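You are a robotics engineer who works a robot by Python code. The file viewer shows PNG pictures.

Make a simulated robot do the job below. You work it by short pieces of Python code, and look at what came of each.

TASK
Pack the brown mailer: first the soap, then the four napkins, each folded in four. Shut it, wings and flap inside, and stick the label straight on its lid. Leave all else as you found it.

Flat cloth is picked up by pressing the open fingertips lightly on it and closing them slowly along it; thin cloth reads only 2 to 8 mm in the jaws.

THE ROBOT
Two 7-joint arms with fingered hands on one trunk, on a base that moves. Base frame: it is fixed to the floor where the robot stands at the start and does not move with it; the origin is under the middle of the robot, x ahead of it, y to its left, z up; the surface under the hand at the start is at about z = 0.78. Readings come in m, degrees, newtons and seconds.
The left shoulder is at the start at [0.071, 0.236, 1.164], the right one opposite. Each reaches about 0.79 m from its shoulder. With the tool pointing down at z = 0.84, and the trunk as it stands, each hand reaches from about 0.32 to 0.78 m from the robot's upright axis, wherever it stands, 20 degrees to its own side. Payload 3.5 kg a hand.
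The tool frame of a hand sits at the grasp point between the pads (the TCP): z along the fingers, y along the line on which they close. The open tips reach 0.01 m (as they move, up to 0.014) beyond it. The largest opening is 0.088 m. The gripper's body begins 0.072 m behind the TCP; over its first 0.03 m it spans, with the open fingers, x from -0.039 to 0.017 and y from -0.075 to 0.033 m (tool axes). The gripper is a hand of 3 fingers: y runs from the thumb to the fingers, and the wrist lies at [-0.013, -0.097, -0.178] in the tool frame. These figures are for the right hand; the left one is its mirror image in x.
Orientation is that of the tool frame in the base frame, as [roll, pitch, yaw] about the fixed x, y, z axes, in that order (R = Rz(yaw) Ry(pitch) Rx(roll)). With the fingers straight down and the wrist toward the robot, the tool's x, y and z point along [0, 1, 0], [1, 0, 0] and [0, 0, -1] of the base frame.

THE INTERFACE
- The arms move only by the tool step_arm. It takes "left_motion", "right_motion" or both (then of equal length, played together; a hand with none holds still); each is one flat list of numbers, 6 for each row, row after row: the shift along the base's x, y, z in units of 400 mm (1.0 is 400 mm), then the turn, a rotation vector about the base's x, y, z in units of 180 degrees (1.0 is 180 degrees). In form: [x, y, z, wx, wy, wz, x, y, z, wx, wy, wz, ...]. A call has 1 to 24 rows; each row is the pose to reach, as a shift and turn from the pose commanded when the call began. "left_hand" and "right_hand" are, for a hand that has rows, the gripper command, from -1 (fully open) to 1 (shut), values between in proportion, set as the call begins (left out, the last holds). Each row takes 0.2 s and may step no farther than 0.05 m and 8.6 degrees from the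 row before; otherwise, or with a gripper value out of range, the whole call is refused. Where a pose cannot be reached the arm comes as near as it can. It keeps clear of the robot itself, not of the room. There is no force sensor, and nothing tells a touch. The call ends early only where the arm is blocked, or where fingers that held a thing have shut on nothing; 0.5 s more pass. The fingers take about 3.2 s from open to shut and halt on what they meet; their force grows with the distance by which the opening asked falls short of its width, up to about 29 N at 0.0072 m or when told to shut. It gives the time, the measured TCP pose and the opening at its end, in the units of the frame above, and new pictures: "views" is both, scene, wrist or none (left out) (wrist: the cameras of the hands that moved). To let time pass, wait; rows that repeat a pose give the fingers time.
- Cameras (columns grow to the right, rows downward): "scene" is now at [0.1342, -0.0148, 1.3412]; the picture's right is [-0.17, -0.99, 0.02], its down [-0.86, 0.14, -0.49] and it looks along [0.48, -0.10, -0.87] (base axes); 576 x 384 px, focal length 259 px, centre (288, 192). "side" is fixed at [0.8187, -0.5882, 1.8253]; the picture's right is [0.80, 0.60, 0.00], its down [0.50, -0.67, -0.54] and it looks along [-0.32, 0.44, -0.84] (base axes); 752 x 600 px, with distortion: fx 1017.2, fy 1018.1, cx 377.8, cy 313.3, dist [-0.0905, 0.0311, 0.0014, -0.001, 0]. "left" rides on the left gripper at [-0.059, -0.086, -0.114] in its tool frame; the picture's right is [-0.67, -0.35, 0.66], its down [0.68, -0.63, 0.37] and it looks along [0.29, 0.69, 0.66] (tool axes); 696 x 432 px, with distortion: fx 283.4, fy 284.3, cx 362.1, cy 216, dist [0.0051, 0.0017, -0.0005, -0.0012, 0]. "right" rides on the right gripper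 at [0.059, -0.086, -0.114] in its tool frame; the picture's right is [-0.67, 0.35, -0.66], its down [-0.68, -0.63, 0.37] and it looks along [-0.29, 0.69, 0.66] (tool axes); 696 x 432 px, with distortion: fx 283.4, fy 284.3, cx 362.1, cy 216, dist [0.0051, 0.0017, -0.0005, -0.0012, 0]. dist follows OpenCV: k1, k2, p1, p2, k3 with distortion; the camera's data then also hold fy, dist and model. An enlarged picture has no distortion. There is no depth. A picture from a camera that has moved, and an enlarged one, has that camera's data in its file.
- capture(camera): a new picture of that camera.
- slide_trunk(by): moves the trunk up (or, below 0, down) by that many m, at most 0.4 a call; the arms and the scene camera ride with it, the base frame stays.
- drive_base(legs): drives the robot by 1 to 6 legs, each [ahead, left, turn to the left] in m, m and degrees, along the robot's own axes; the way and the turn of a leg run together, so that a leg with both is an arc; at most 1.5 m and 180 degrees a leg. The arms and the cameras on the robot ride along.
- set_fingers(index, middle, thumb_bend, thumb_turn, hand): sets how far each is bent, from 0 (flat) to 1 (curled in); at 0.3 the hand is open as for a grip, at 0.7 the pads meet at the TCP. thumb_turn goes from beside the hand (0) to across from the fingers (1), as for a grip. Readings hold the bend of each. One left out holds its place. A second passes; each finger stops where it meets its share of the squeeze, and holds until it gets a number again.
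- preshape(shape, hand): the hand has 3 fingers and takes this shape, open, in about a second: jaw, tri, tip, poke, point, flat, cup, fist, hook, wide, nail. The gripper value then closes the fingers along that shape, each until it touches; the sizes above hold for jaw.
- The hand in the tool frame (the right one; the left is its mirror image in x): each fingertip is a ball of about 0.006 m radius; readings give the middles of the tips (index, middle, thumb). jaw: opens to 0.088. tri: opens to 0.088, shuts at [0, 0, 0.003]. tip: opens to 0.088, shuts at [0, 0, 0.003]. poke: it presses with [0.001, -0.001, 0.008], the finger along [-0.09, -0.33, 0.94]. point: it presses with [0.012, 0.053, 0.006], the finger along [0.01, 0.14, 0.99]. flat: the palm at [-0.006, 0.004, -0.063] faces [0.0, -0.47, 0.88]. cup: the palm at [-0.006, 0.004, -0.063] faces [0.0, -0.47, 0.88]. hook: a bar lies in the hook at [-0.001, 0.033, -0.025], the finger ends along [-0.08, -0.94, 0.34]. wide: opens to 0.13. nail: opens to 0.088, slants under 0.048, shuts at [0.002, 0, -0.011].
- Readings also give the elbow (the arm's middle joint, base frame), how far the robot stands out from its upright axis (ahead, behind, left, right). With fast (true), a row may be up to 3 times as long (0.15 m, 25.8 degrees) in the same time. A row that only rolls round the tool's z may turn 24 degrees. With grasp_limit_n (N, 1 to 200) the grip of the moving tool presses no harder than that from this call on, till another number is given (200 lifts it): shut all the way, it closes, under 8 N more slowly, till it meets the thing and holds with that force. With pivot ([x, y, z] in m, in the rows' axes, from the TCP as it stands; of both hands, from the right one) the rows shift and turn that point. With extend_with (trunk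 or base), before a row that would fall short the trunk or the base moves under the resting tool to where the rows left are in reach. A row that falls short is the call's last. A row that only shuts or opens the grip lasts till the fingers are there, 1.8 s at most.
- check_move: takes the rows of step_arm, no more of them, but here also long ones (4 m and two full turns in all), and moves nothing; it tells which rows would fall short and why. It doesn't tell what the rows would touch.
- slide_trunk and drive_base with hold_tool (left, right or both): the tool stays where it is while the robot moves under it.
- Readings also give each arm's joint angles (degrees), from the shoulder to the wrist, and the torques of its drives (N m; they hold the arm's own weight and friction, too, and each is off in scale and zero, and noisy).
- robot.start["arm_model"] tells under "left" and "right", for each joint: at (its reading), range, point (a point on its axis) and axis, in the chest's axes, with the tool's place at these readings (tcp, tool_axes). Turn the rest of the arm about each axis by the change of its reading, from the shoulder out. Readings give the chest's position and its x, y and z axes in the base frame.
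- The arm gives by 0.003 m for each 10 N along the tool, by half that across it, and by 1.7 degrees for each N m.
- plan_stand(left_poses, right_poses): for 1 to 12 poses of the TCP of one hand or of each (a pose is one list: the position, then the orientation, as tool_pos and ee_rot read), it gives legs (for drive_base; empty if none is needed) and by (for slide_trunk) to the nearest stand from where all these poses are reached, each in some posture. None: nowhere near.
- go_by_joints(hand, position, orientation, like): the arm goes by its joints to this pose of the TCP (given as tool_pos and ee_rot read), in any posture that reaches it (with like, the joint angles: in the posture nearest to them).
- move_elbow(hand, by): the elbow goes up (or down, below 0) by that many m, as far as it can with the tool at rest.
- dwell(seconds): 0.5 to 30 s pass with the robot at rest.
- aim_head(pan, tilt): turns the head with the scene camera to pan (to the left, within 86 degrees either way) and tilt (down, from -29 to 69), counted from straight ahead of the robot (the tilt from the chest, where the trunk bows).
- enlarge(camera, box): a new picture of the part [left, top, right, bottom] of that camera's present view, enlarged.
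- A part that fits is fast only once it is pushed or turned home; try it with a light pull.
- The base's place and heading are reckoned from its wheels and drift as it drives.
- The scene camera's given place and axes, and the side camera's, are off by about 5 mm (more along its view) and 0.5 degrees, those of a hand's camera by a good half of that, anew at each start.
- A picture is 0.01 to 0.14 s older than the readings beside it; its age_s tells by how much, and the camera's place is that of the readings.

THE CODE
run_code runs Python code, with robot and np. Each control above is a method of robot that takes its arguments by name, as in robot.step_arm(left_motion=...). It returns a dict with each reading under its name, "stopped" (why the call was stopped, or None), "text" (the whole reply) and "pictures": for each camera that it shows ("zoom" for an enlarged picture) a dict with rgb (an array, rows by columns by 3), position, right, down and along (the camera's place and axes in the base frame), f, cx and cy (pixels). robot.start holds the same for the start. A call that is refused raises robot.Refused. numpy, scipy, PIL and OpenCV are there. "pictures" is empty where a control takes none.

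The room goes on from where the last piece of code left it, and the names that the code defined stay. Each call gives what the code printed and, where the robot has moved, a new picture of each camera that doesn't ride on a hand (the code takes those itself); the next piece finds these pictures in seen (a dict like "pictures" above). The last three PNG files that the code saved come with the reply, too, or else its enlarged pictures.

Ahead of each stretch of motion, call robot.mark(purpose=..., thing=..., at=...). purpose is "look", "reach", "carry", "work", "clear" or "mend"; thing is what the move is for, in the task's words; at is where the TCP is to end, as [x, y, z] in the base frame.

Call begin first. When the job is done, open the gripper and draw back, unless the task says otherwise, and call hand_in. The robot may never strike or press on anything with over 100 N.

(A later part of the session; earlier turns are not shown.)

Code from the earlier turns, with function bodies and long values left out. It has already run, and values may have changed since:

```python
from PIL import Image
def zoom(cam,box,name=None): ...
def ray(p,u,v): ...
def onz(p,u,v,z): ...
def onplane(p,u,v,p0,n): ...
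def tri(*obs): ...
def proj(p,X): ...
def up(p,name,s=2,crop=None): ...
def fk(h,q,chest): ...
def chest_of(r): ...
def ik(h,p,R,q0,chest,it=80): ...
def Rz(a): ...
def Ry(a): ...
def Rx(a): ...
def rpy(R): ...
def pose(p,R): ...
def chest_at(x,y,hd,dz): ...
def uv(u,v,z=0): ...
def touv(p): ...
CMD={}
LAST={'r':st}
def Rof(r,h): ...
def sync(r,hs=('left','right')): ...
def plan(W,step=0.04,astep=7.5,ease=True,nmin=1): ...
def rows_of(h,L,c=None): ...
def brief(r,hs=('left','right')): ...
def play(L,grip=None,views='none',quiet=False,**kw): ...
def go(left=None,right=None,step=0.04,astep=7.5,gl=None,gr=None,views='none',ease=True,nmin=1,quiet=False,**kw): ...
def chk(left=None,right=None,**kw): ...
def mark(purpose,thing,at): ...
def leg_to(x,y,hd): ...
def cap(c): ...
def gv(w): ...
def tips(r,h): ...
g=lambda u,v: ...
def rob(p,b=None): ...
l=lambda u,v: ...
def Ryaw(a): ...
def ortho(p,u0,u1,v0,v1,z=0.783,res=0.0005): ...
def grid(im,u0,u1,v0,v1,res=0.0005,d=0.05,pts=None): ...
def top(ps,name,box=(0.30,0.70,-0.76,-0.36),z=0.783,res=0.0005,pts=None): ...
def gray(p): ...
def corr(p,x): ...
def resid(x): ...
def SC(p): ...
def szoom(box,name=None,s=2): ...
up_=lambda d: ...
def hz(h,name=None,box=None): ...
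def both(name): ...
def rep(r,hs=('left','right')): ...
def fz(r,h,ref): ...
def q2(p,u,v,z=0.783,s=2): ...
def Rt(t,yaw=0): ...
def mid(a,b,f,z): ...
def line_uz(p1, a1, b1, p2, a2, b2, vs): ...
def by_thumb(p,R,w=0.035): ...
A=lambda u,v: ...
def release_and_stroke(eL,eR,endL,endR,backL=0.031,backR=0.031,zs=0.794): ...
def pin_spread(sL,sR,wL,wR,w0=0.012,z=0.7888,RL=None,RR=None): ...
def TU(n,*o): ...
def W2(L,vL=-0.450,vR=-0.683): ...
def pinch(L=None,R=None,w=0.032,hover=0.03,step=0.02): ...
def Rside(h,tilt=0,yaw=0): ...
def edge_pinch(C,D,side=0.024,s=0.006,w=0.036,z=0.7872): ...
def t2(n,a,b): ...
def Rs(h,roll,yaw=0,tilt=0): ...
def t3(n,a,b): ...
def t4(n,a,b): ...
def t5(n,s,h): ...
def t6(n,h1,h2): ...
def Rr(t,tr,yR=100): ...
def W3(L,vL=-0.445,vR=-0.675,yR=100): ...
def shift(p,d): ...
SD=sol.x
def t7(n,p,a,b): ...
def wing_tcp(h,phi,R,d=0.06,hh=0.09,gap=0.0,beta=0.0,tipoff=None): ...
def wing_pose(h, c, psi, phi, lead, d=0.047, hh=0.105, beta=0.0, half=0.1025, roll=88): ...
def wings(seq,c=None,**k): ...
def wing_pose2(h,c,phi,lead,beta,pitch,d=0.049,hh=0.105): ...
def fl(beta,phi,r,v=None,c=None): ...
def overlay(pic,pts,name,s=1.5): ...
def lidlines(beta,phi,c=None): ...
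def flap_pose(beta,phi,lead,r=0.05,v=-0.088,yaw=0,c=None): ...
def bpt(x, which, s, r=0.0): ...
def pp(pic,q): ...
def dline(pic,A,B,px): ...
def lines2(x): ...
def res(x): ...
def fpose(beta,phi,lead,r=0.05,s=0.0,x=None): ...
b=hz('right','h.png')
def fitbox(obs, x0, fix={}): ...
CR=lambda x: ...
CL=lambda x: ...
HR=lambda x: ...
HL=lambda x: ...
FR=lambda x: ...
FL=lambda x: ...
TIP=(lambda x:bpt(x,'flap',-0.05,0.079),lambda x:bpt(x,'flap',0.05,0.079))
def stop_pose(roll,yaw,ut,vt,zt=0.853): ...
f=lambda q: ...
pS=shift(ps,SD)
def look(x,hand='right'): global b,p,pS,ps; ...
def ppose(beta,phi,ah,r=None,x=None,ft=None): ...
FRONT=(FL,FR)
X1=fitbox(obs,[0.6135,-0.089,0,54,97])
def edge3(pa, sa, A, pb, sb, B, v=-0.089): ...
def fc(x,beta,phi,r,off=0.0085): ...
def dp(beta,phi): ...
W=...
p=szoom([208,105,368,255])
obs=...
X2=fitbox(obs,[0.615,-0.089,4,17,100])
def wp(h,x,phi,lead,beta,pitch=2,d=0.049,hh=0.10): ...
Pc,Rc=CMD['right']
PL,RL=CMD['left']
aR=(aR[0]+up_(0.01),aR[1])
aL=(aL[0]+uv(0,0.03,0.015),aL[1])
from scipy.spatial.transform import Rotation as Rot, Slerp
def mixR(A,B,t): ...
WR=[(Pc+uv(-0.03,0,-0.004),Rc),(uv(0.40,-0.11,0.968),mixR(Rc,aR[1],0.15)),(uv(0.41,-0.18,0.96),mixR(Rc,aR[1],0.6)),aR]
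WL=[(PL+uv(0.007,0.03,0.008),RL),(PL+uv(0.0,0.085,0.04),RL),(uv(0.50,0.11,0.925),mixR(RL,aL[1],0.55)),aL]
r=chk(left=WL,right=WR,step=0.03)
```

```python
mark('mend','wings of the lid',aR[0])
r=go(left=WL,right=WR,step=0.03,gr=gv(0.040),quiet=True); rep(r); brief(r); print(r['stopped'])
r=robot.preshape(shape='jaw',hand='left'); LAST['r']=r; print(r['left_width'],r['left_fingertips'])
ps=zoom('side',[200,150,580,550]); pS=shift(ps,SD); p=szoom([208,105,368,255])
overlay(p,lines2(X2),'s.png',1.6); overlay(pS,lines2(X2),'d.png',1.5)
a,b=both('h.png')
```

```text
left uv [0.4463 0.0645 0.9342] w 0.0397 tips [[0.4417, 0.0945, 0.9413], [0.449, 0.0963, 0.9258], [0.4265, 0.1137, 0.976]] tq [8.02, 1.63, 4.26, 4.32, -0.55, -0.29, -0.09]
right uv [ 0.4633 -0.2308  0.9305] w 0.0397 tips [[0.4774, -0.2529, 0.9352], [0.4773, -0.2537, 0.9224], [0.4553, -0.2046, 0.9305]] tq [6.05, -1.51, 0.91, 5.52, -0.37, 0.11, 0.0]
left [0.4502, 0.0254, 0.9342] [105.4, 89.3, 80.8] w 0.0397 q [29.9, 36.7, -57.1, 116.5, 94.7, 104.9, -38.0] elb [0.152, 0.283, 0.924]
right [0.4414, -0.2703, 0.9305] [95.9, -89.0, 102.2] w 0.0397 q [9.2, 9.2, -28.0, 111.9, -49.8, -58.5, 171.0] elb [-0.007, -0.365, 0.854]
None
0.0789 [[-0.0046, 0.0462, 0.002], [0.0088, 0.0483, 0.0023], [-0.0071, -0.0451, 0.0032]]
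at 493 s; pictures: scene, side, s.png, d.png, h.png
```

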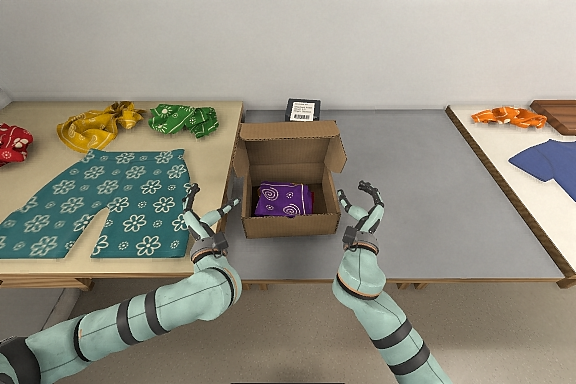

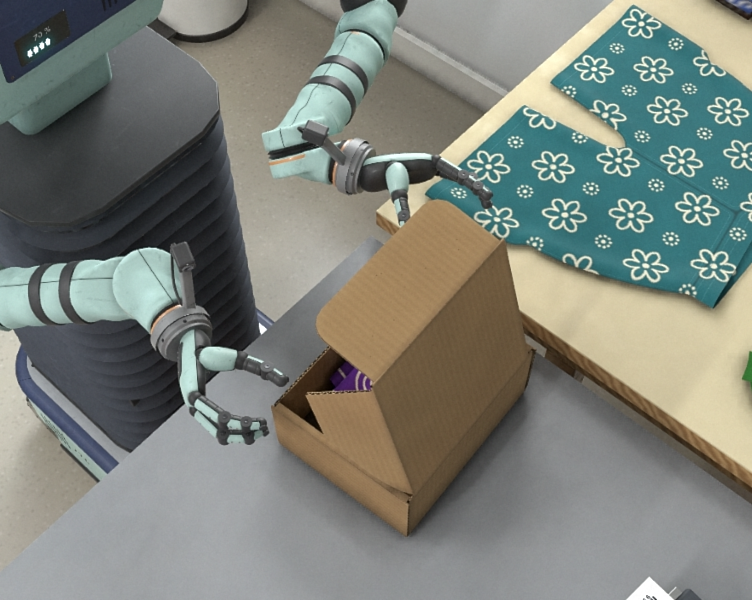

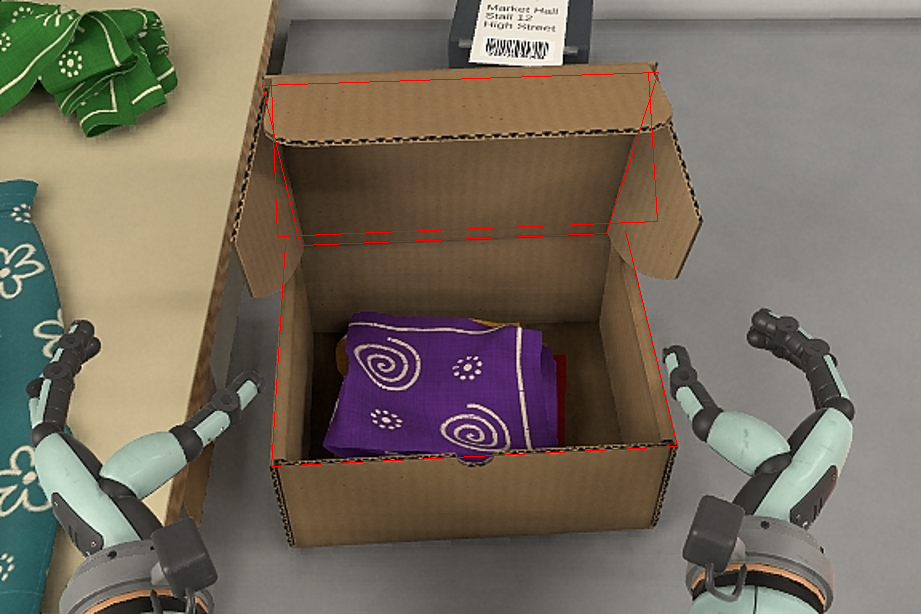

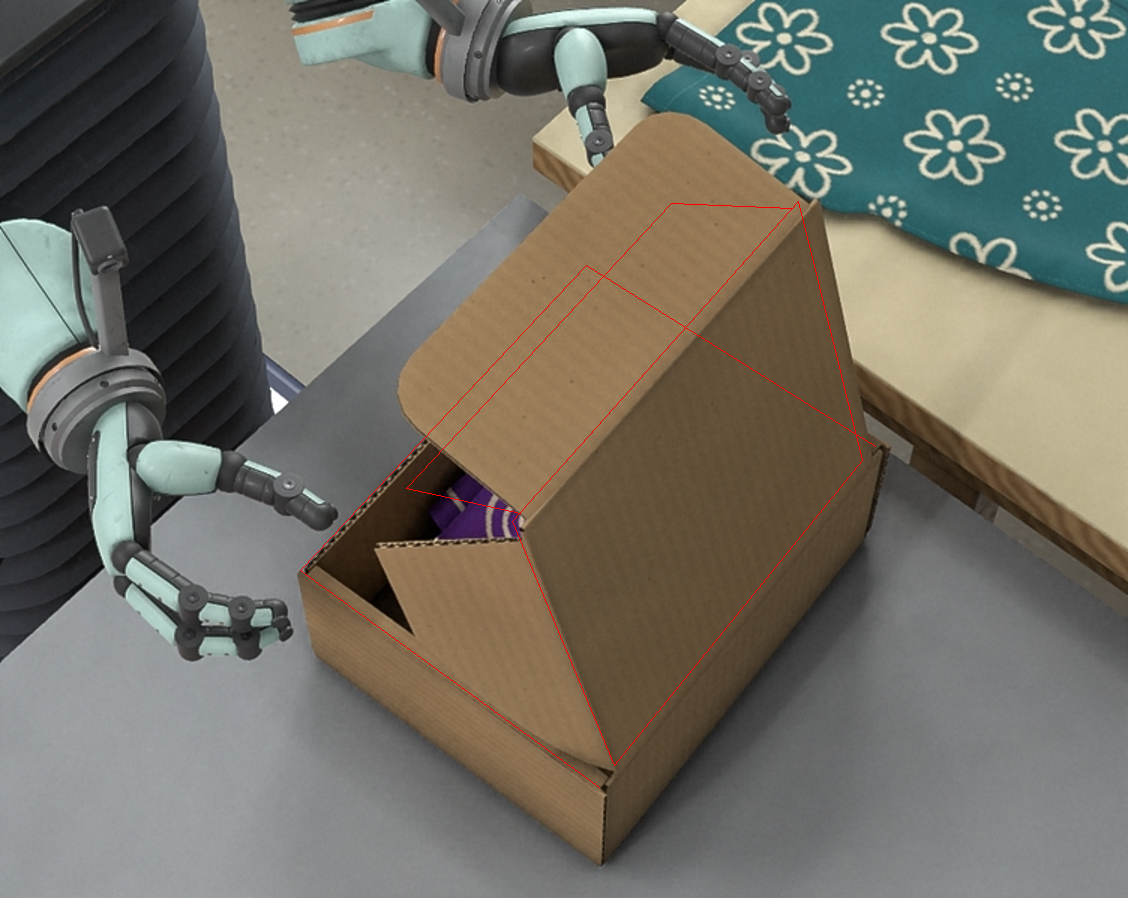

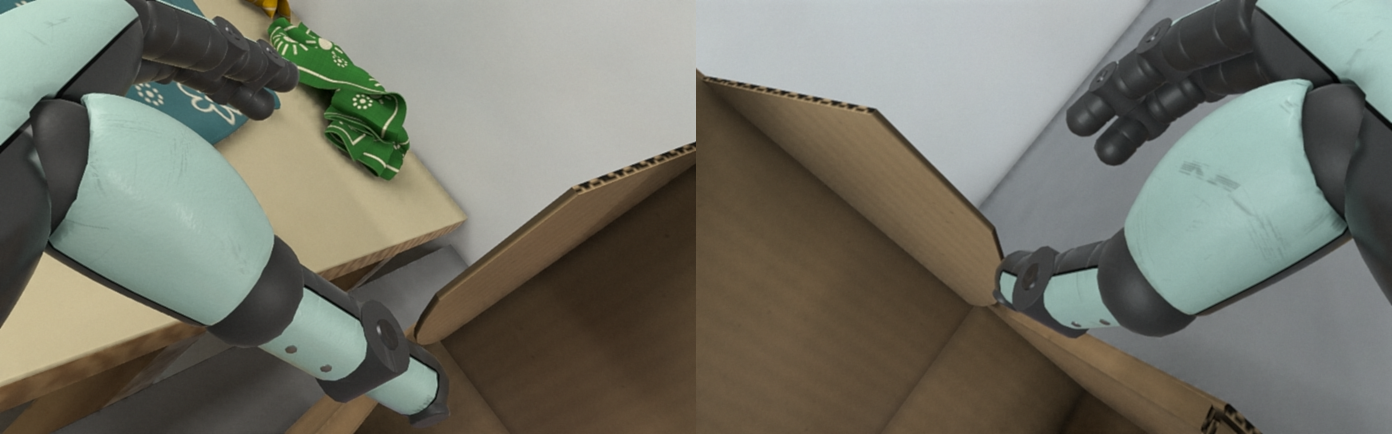

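```python
obs=[(pS,1.5,(527,529),CR,.7),(pS,1.5,(818,200),CL,.7),(pS,1.5,(614,771),HR,.7),(pS,1.5,(300,575),FR,.7),
     (pS,1.5,(450,314),TIP,.7),(pS,1.5,(600,160),TIP,.7),(p,1.6,(657,63),CR,1),(p,1.6,(266,76),CL,1),(p,1.6,(273,462),FL,1),(p,1.6,(677,443),FR,1),(p,1.6,(330,143),TIP,1),(p,1.6,(600,133),TIP,1)]
X3=fitbox(obs,[0.6134,-0.088,3.7,17,60])
cr=TU('wingR',(p,701/1.6,218/1.6),(pS,376/1.5,548/1.5),(b,873-696,111))
cl=TU('wingL',(p,233/1.6,238/1.6),(a,575,189))
for q,s in ((cr,-1),(cl,1)):
    e=(Rz(X3[2])@Ry(-X3[3])).T@(np.array(q)-[X3[0],X3[1],0.868]); d=np.hypot(e[0],s*e[1]-0.1025)
    print(e.round(4),'depth',round(d,4),'phi',round(np.degrees(np.arctan2(-e[0],s*e[1]-0.1025)),1))
```

```text
[ 0.6146 -0.0883  3.916  17.8635 59.9284] [-2.2 -0.1 -5.3  2.9  1.4 -1.2  1.4 -1.2 -4.4 -3.3  0.6  0.9 -1.4  1.1 -1.4  2.  -0.1  1.  -0.7 -0.6]
wingR [ 0.5074 -0.2185  0.9807] [0.0011, 0.0027, 0.0024]
wingL [0.4915 0.0257 0.9805] [0.0007, 0.0007]
[-0.0756 -0.1225  0.1428] depth 0.0782 phi 75.2
[-0.0749  0.1222  0.1424] depth 0.0774 phi 75.3
at 493 s; pictures: none, as the robot has not moved
```

```python
HH=0.118
def W2(phi,lead,beta,d=0.049,x=None): 
    x=X3 if x is None else x
    return wp('left',x,phi,lead-3,beta,d=d,hh=HH),wp('right',x,phi,lead,beta,d=d,hh=HH)
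A1=W2(75,-6,18,d=0.10); A2=W2(75,-6,18); A3=W2(92.5,-19,18.5); A4=W2(92,-19,26); A5=W2(90.5,-17,36); A6=W2(90.5,-17,45)
print([touv(q[0]).round(3) for q in A6])
def vpose(x,beta,phi,r,ah,s):
    # thumb tip on the flap at r; s: distance between the tips' middles
    R=Rt(-ah,x[2]); return uv(*fc(x,beta,phi,r,0.0075))-R@np.array([0,-s/2-0.0005,0.002]),R
S=[A1,A2,A3,A4,A5,A6]
r=chk(left=[q[0] for q in S],right=[q[1] for q in S],step=0.02)
P6,R6=A6[1]
V0=vpose(X3,45,60,0.05,12,0.075)
up1=[(P6+uv(-0.05,-0.005,0.003),R6),(P6+uv(-0.095,-0.01,0.03),Rz(8)@R6),(uv(0.39,-0.16,1.02),mixR(R6,V0[1],0.5)),(V0[0]+uv(-0.02,0,0.035),V0[1]),V0,vpose(X3,45,107,0.045,14,0.064)]
r2=chk(right=[q[1] for q in S]+up1,step=0.04)
if 'fall short' not in r['text']:
    mark('mend','wings of the lid',A2[1][0])
    r=go(left=[A1[0],A2[0]],right=[A1[1],A2[1]],step=0.02,gl=gv(0.024),gr=gv(0.024),nmin=10,quiet=True,grasp_limit_n=8); print(r['left_width'],r['right_width'],r['stopped'])
    r=go(left=[A2[0]],right=[A2[1]],gl=1,gr=1,nmin=5,quiet=True,grasp_limit_n=8); print(r['left_width'],r['right_width'],r['stopped'])
    r=go(left=[A3[0]],right=[A3[1]],step=0.005,quiet=True); rep(r); brief(r); print(r['stopped'])
ps=zoom('side',[200,150,580,550]); pS=shift(ps,SD); p=szoom([208,105,368,255])
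overlay(p,lines2(X3),'s.png',1.6); overlay(pS,lines2(X3),'d.png',1.3)
a,b=both('h.png')
```

```text
[array([0.487, 0.007, 0.917]), array([ 0.501, -0.2  ,  0.917])]
10 rows; ['every row is in reach']
24 rows; every row is in reach
0.0244 0.0229 None
0.0 0.0009 None
left uv [0.5222 0.0076 0.9642] w 0.0 tips [[0.5268, 0.0103, 0.9692], [0.5273, 0.0125, 0.9551], [0.5225, 0.0003, 0.9639]] tq [11.56, -1.89, 3.82, 4.82, -0.77, -1.14, -0.13]
right uv [ 0.5355 -0.1958  0.9652] w 0.0014 tips [[0.5401, -0.2, 0.9684], [0.5405, -0.201, 0.9565], [0.536, -0.1899, 0.965]] tq [9.21, -3.98, -1.73, 5.55, -0.06, 0.95, 0.02]
left [0.5209, -0.0379, 0.9642] [90.2, 89.7, 69.5] w 0.0 q [43.0, 23.2, -53.9, 99.8, 98.3, 106.7, -42.7] elb [0.21, 0.2, 0.932]
right [0.5164, -0.2417, 0.9652] [99.3, -89.4, 96.4] w 0.0014 q [24.3, 2.0, -24.6, 99.5, -46.4, -63.0, 168.5] elb [0.074, -0.327, 0.87]
None
at 499 s; pictures: scene, side, s.png, d.png, h.png
```

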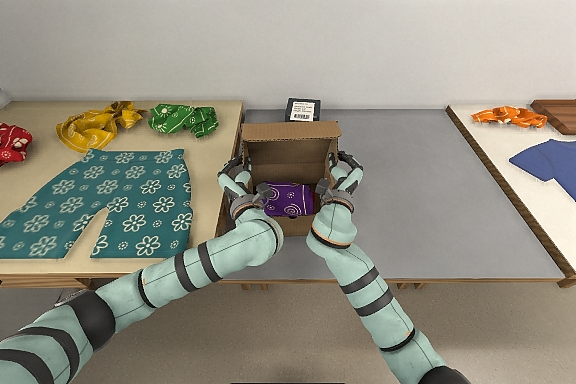

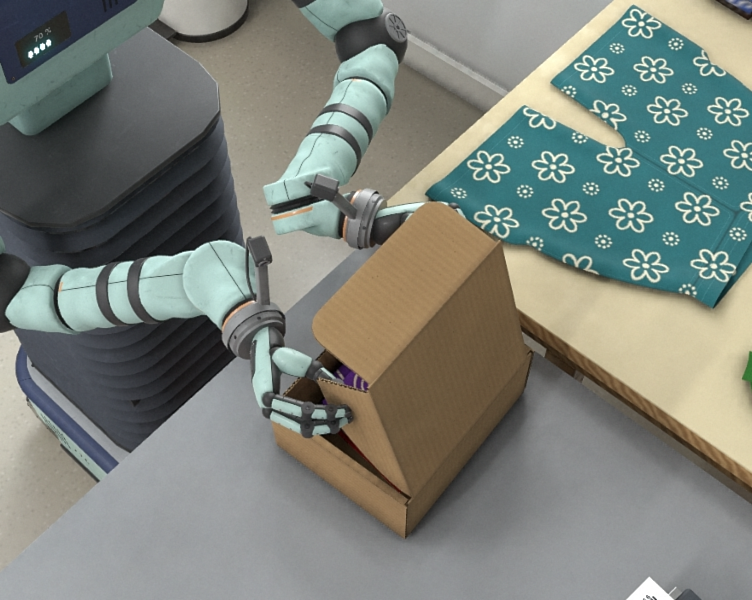

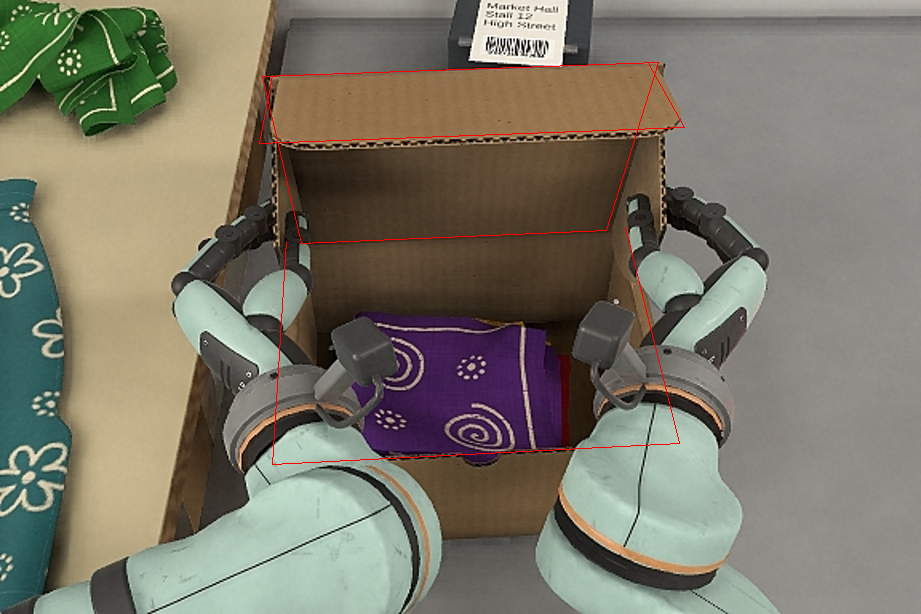

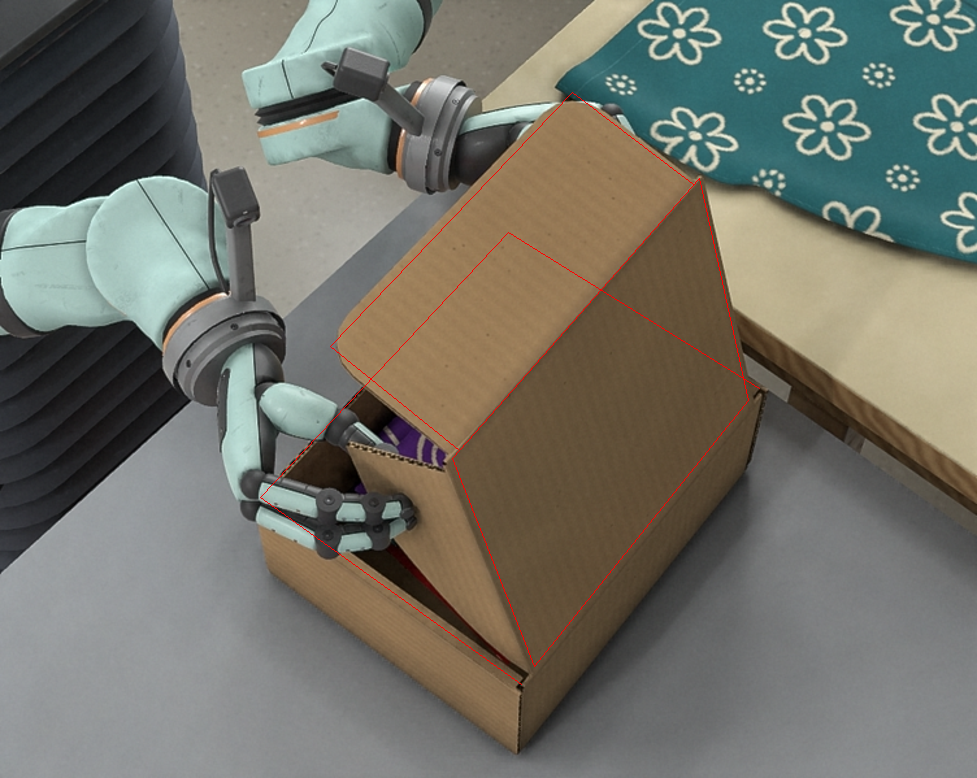

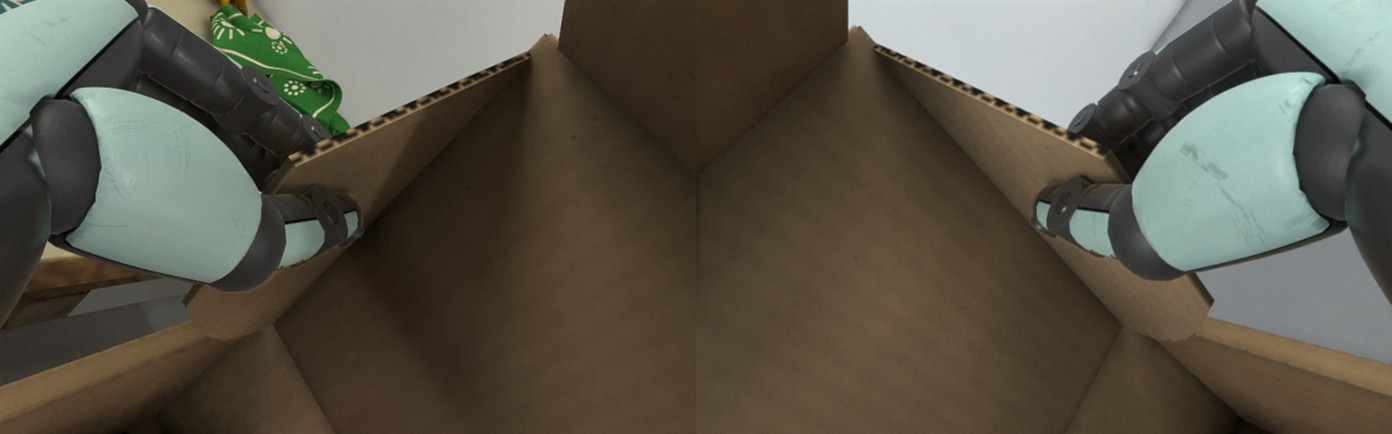

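```python
X4=X3.copy(); X4[3]=19; X4[1]-=0.001
cr=TU('wingR',(pS,348/1.3,445/1.3),(b,1108-696,153))
cl=TU('wingL',(p,277/1.6,250/1.6),(a,297,160))
for q,s in ((cr,-1),(cl,1)):
    e=(Rz(X4[2])@Ry(-X4[3])).T@(np.array(q)-[X4[0],X4[1],0.868]); d=np.hypot(e[0],s*e[1]-0.1025)
    print(e.round(4),'depth',round(d,4),'phi',round(np.degrees(np.arctan2(-e[0],s*e[1]-0.1025)),1))
za=zoom('left',[300,290,400,370]); zb=zoom('right',[324,290,424,370])
Image.fromarray(np.hstack([za['rgb'],zb['rgb']])).save('h.png')
z2=zoom('side',[310,380,430,510]); up(z2,'d.png',1.3)
```

```text
wingR [ 0.5014 -0.1988  0.9756] [0.0009, 0.0009]
wingL [0.4852 0.0022 0.9784] [0.0007, 0.0007]
[-0.0788 -0.1015  0.1409] depth 0.0788 phi 90.8
[-0.0802  0.1002  0.1444] depth 0.0803 phi 91.7
at 499 s; pictures: h.png, d.png
```

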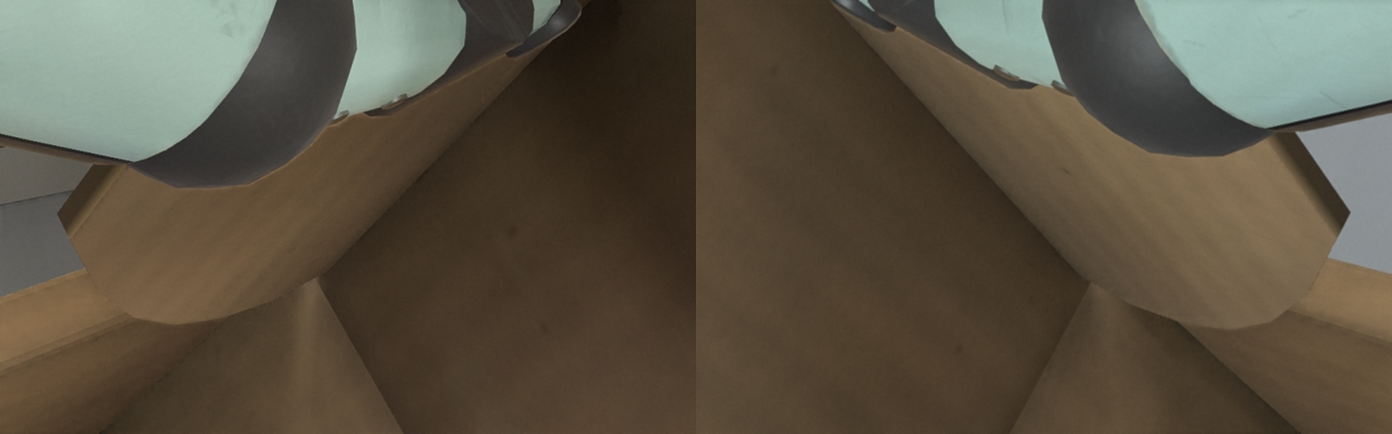

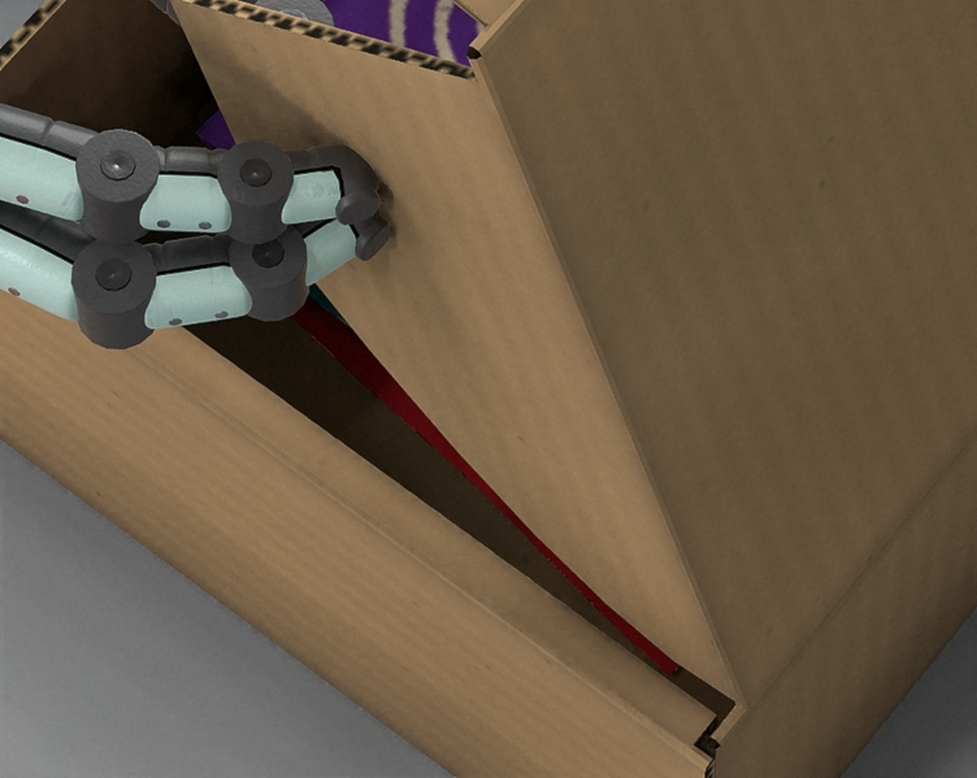

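```python
X3[1]-=0.0008; X3[0]-=0.001
S=[W2(93.5,-20,22),W2(93.5,-19,30),W2(92,-17,37),W2(91.5,-17,45)]
ref=LAST['r']
r=chk(left=[q[0] for q in S],right=[q[1] for q in S],step=0.008)
if 'fall short' not in r['text']:
    mark('work','lid with its wings',S[-1][1][0])
    r=go(left=[q[0] for q in S],right=[q[1] for q in S],step=0.008,quiet=True); rep(r); brief(r); print(r['stopped'],fz(r,'left',ref),fz(r,'right',ref))
ps=zoom('side',[200,150,580,550]); pS=shift(ps,SD); p=szoom([208,120,368,270])
x=X3.copy(); x[3]=45
overlay(p,lines2(x),'s.png',1.6); overlay(pS,lines2(x),'d.png',1.5)
a,b=both('h.png')
```

```text
9 rows; ['every row is in reach']
left uv [0.4864 0.0045 0.9172] w 0.0009 tips [[0.4909, 0.0072, 0.9222], [0.4917, 0.0102, 0.9082], [0.4864, -0.0016, 0.9184]] tq [9.04, -1.12, 2.84, 4.64, -0.16, -0.71, -0.18]
right uv [ 0.4996 -0.1988  0.9183] w 0.0009 tips [[0.5041, -0.2031, 0.9215], [0.5056, -0.203, 0.9096], [0.5002, -0.193, 0.9182]] tq [6.64, -4.32, -1.47, 4.91, 0.01, 0.59, -0.14]
left [0.4849, -0.0379, 0.9172] [44.9, 89.7, 25.2] w 0.0009 q [37.0, 21.3, -57.8, 98.4, 90.3, 108.9, -39.0] elb [0.18, 0.199, 0.909]
right [0.4804, -0.2416, 0.9183] [63.1, -89.3, 131.7] w 0.0009 q [13.6, -3.9, -22.7, 98.9, -62.7, -53.4, 172.6] elb [0.019, -0.299, 0.857]
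None [ 5.4 -2.3  2.3] [5.9 1.1 2.2]
at 501 s; pictures: scene, side, s.png, d.png, h.png
```

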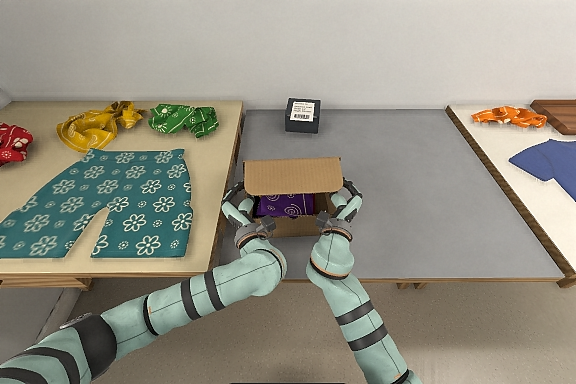

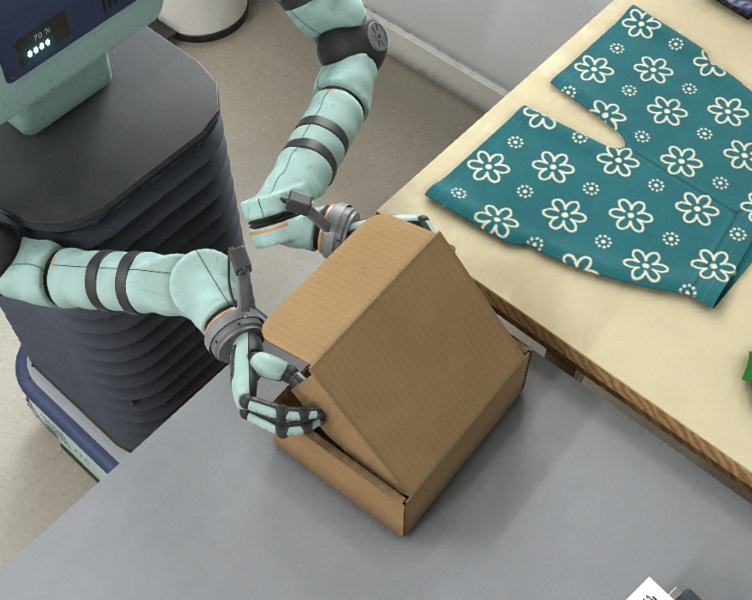

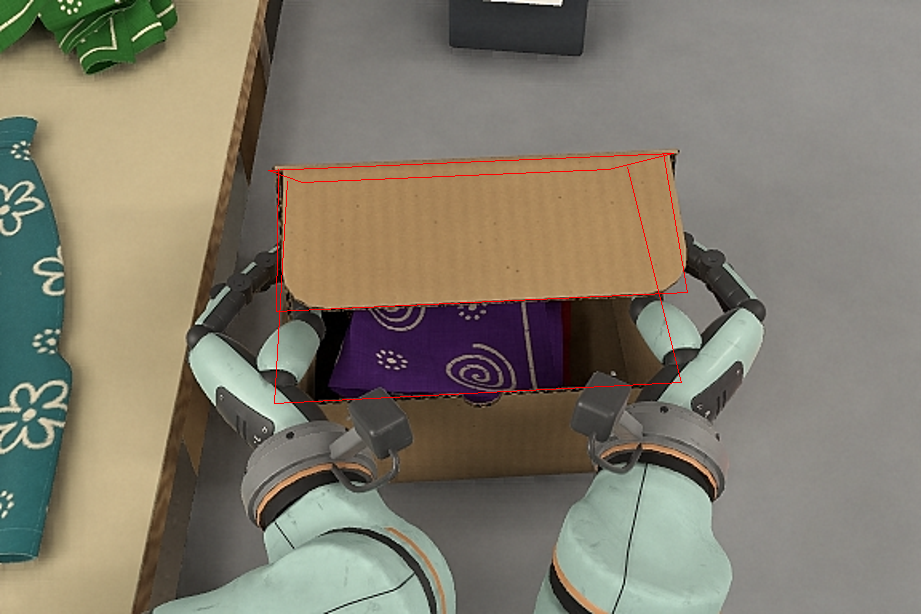

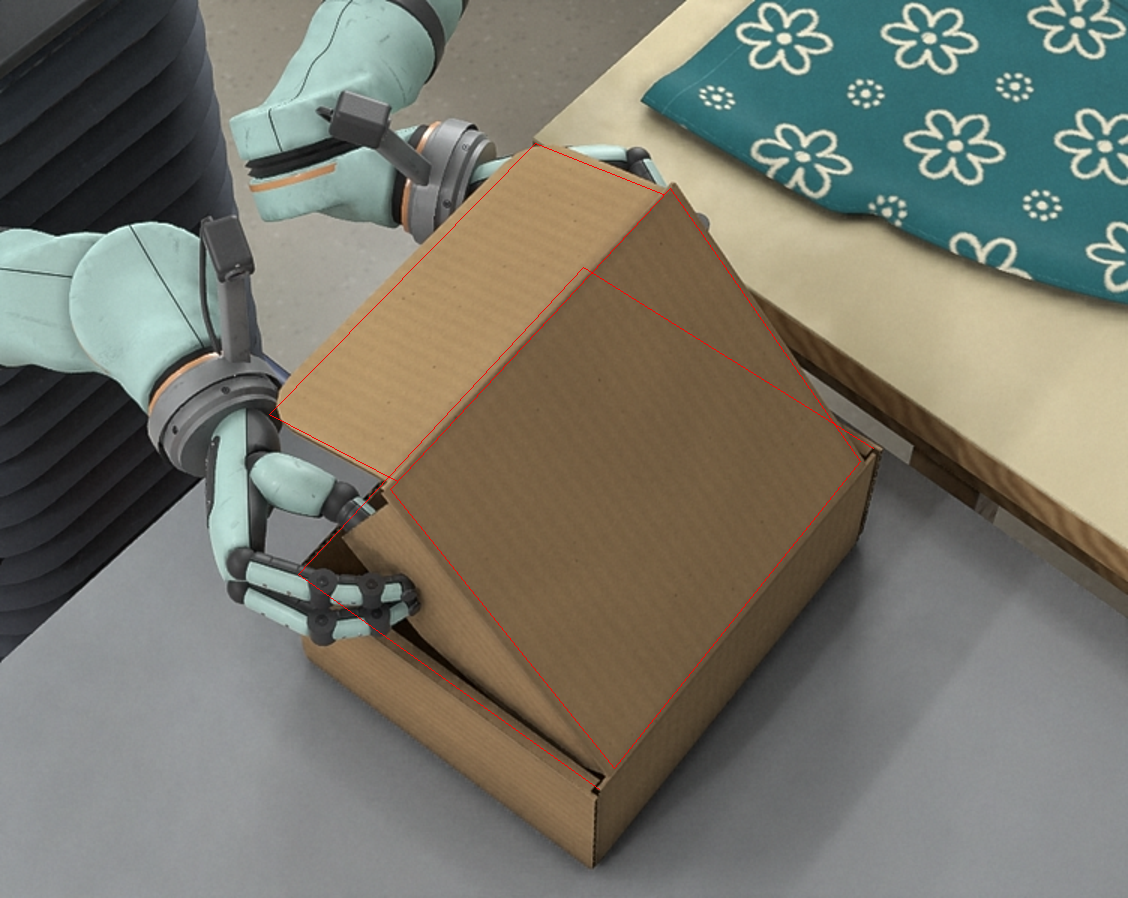

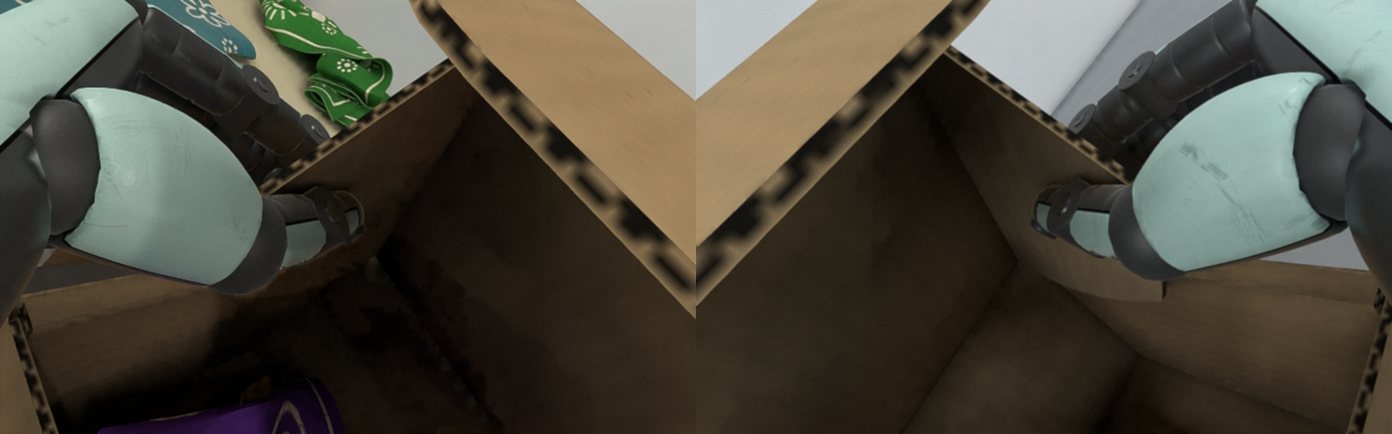

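```python
X4=np.array([0.6128,-0.091,3.9,45,60.5])
P6,R6=CMD['right']
V0=vpose(X4,45,60.5,0.05,12,0.075)
W=[(P6+uv(-0.03,-0.003,0),R6),(P6+uv(-0.058,-0.012,0.003),R6),(uv(0.425,-0.255,0.95),mixR(R6,V0[1],0.08)),(uv(0.42,-0.235,1.02),mixR(R6,V0[1],0.45)),(uv(0.455,-0.14,1.04),mixR(R6,V0[1],0.88)),(V0[0]+up_(0.012),V0[1])]
r=chk(right=W+[vpose(X4,45,107,0.045,14,0.064)],step=0.035)
if 'fall short' not in r['text']:
    mark('clear','right wing',W[2][0])
    r=go(right=[(P6+uv(-0.001,0,0),R6)],gr=gv(0.030),nmin=3,quiet=True); print(r['right_width'],r['stopped'])
    r=go(right=W[:3],step=0.03,quiet=True); print(r['stopped'])
    mark('reach','lid and its flap',W[-1][0])
    r=go(right=W[3:],step=0.035,gr=gv(0.063),quiet=True); rep(r); brief(r); print(r['stopped'],r['right_fingertips'])
look(X4)
```

```text
19 rows; every row is in reach
0.0313 None
None
left uv [0.4867 0.0037 0.9167] w 0.0 tips [[0.4913, 0.0064, 0.9217], [0.4901, 0.0084, 0.9073], [0.4868, -0.0035, 0.9162]] tq [9.0, 0.18, 3.58, 3.92, -0.15, -0.29, -0.06]
right uv [ 0.4757 -0.099   1.0093] w 0.0626 tips [[0.5124, -0.0917, 1.0141], [0.5131, -0.1052, 1.0133], [0.438, -0.1023, 0.9999]] tq [12.32, 0.58, 3.33, 3.62, -0.3, 0.13, 0.0]
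left [0.4852, -0.0387, 0.9167] [89.8, 89.7, 70.0] w 0.0 q [36.9, 21.3, -57.8, 98.6, 90.2, 109.0, -39.3] elb [0.18, 0.199, 0.909]
right [0.4653, -0.1401, 1.0093] [168.4, -0.1, 89.0] w 0.0626 q [59.0, 12.0, -31.2, 106.9, 54.2, -130.7, 92.7] elb [0.225, -0.348, 0.986]
None [[0.0047, 0.0373, 0.0028], [-0.0088, 0.0369, 0.0035], [-0.0007, -0.039, 0.0016]]
at 508 s; pictures: scene, side, s.png, d.png, h.png
```

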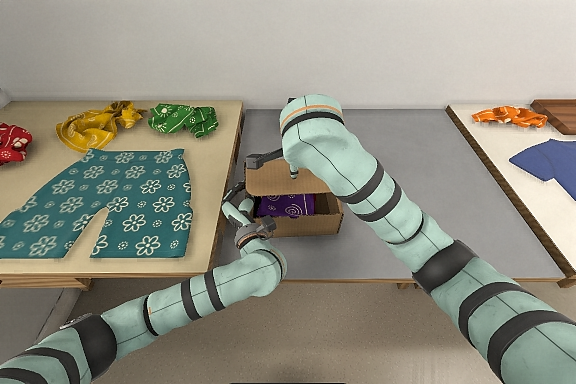

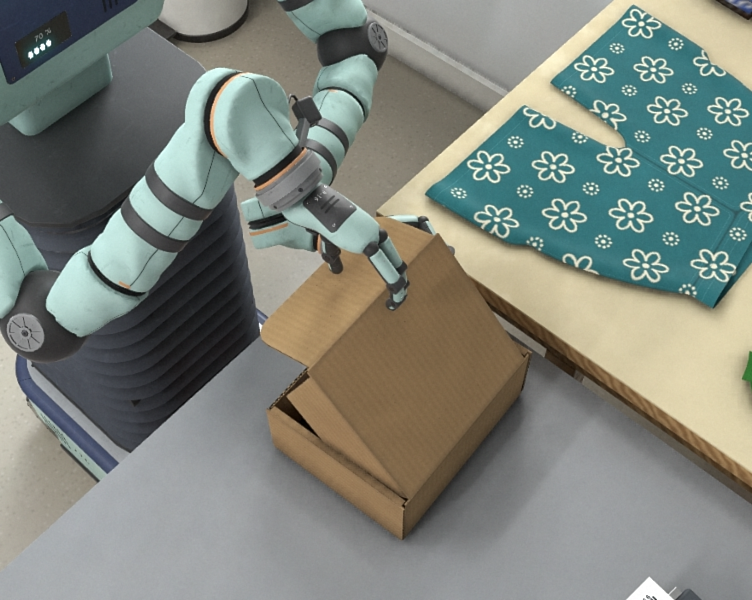

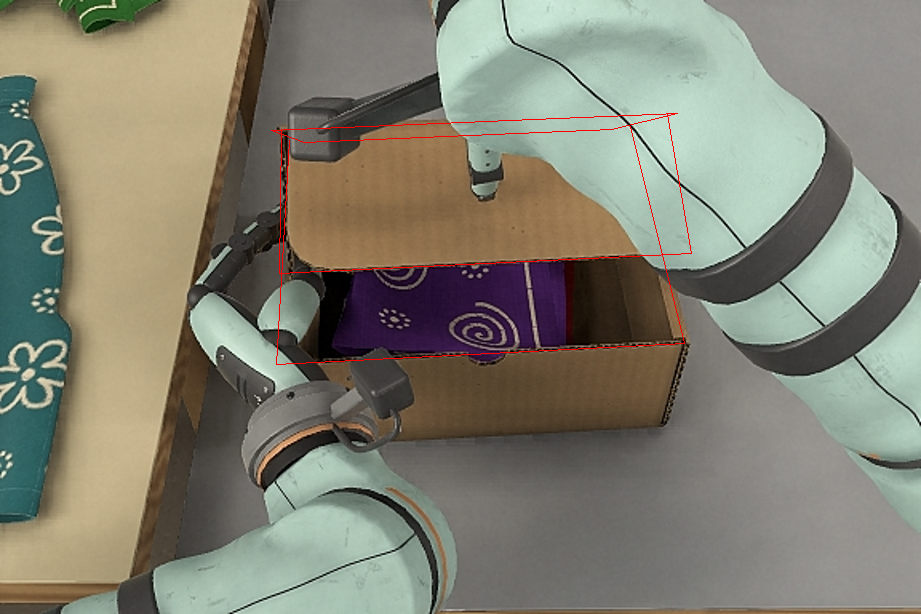

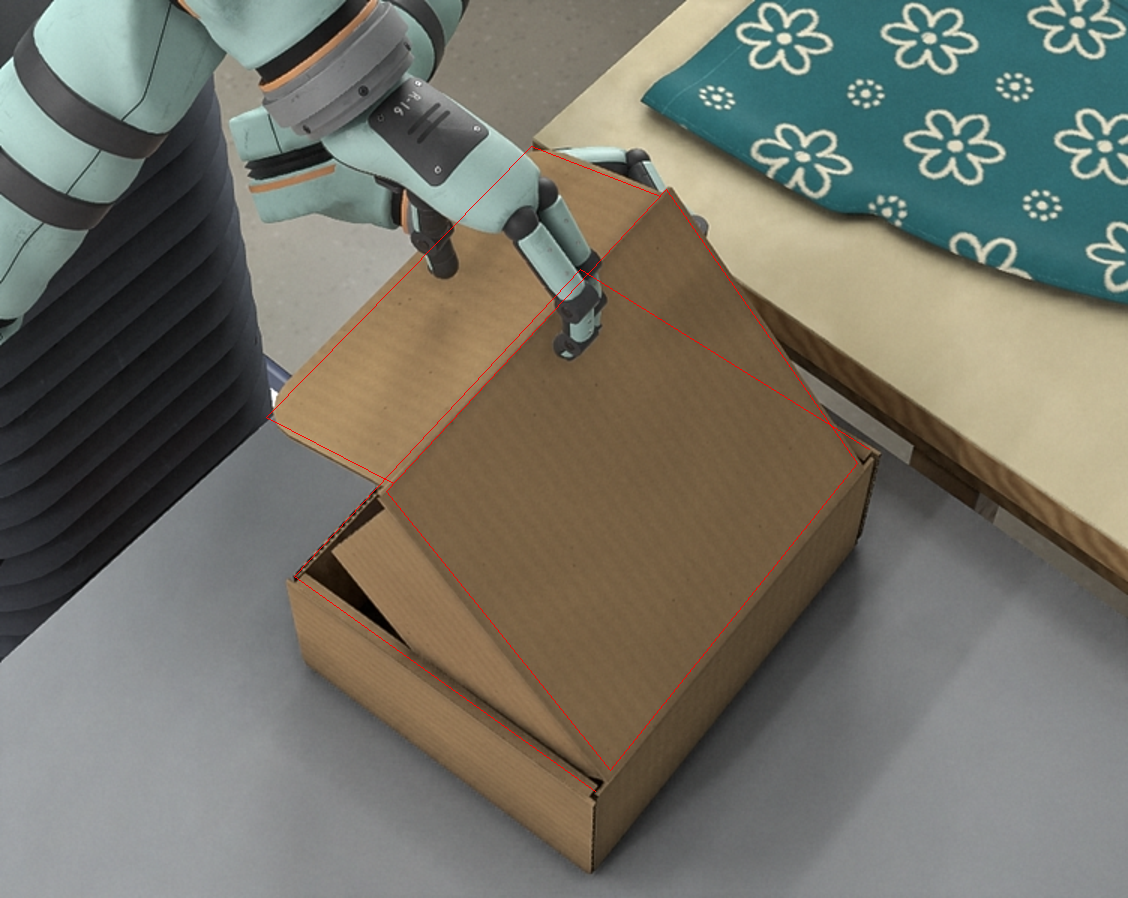

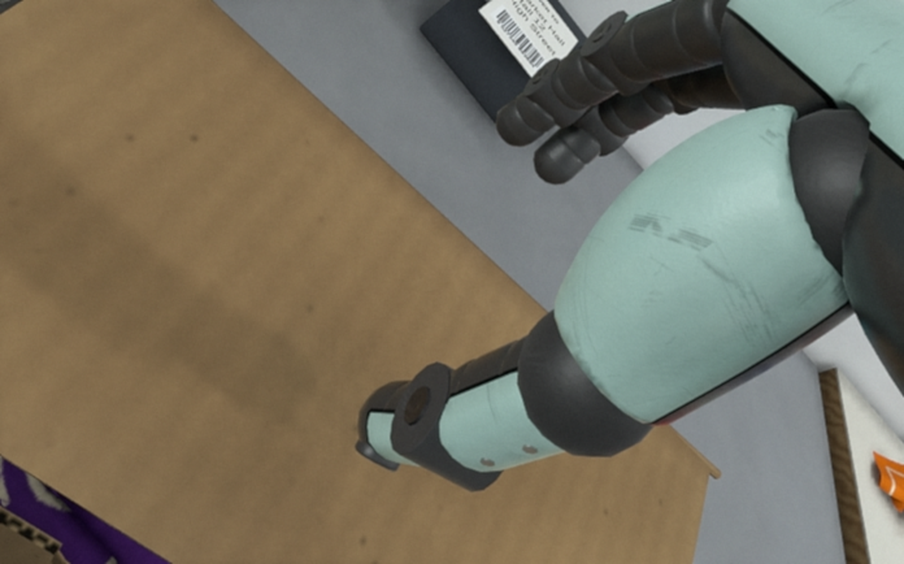

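```python
SOFF=0.022
def vp(x,beta,phi,r,ah,s):
    P,R=vpose(x,beta,phi,r,ah,s); return P+uv(*(Rz(x[2])@np.array([0,SOFF,0]))),R
X4=np.array([0.6125,-0.0915,3.9,45.5,61])
seq=[vp(X4,45.5,59,0.048,12,0.076),vp(X4,45.5,72,0.048,12,0.076)]
PL,RL=CMD['left']
Pst,Rst=stop_pose(62,-10,0.6155,-0.015,0.857)
WL1=[(PL+uv(-0.03,0.001,0),RL),(PL+uv(-0.058,0.010,0.002),RL),(uv(0.43,0.075,0.93),mixR(RL,Rst,0.15)),(uv(0.49,0.11,0.93),mixR(RL,Rst,0.6))]
WL2=[(Pst+uv(-0.025,0.105,0.06),Rst),(Pst+uv(0.007,0.065,0.03),Rst),(Pst+uv(0.007,0.01,0.003),Rst),(Pst,Rst)]
r1=chk(right=seq,step=0.006); r2=chk(left=WL1+WL2,step=0.03)
if 'fall short' not in r1['text']+r2['text']:
    mark('work','flap of the lid',seq[-1][0])
    r=go(right=seq,step=0.007,quiet=True); print(r['stopped'],r['right_fingertips'])
    mark('clear','left wing',WL1[-1][0])
    r=go(left=[(PL+uv(-0.001,0,0),RL)],gl=gv(0.030),nmin=3,quiet=True); print(r['left_width'],r['stopped'])
    r=go(left=WL1,step=0.03,quiet=True); rep(r); print(r['stopped'])
    r=robot.preshape(shape='hook',hand='left'); LAST['r']=r; print(r['left_fingertips'])
look([*X4[:3],45.5,72])
```

```text
8 rows; every row is in reach
20 rows; every row is in reach
None [[0.0047, 0.0373, 0.0028], [-0.0088, 0.0369, 0.0035], [-0.0004, -0.0378, 0.002]]
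0.0287 None
left uv [0.4898 0.108  0.9295] w 0.0287 tips [[0.5104, 0.1118, 0.9349], [0.5099, 0.1166, 0.9227], [0.472, 0.097, 0.9265]] tq [8.56, 6.01, 6.21, 2.11, -0.2, 0.35, -0.06]
right uv [ 0.4769 -0.0761  0.9872] w 0.0632 tips [[0.5136, -0.0689, 0.9919], [0.5143, -0.0823, 0.9911], [0.4403, -0.0783, 0.9762]] tq [12.74, -0.21, 3.73, 2.95, -0.15, 0.08, 0.04]
None
[[-0.0068, 0.0287, -0.013], [0.0094, 0.0333, -0.0068], [-0.0407, 0.041, -0.0348]]
at 517 s; pictures: scene, side, s.png, d.png, h.png
```

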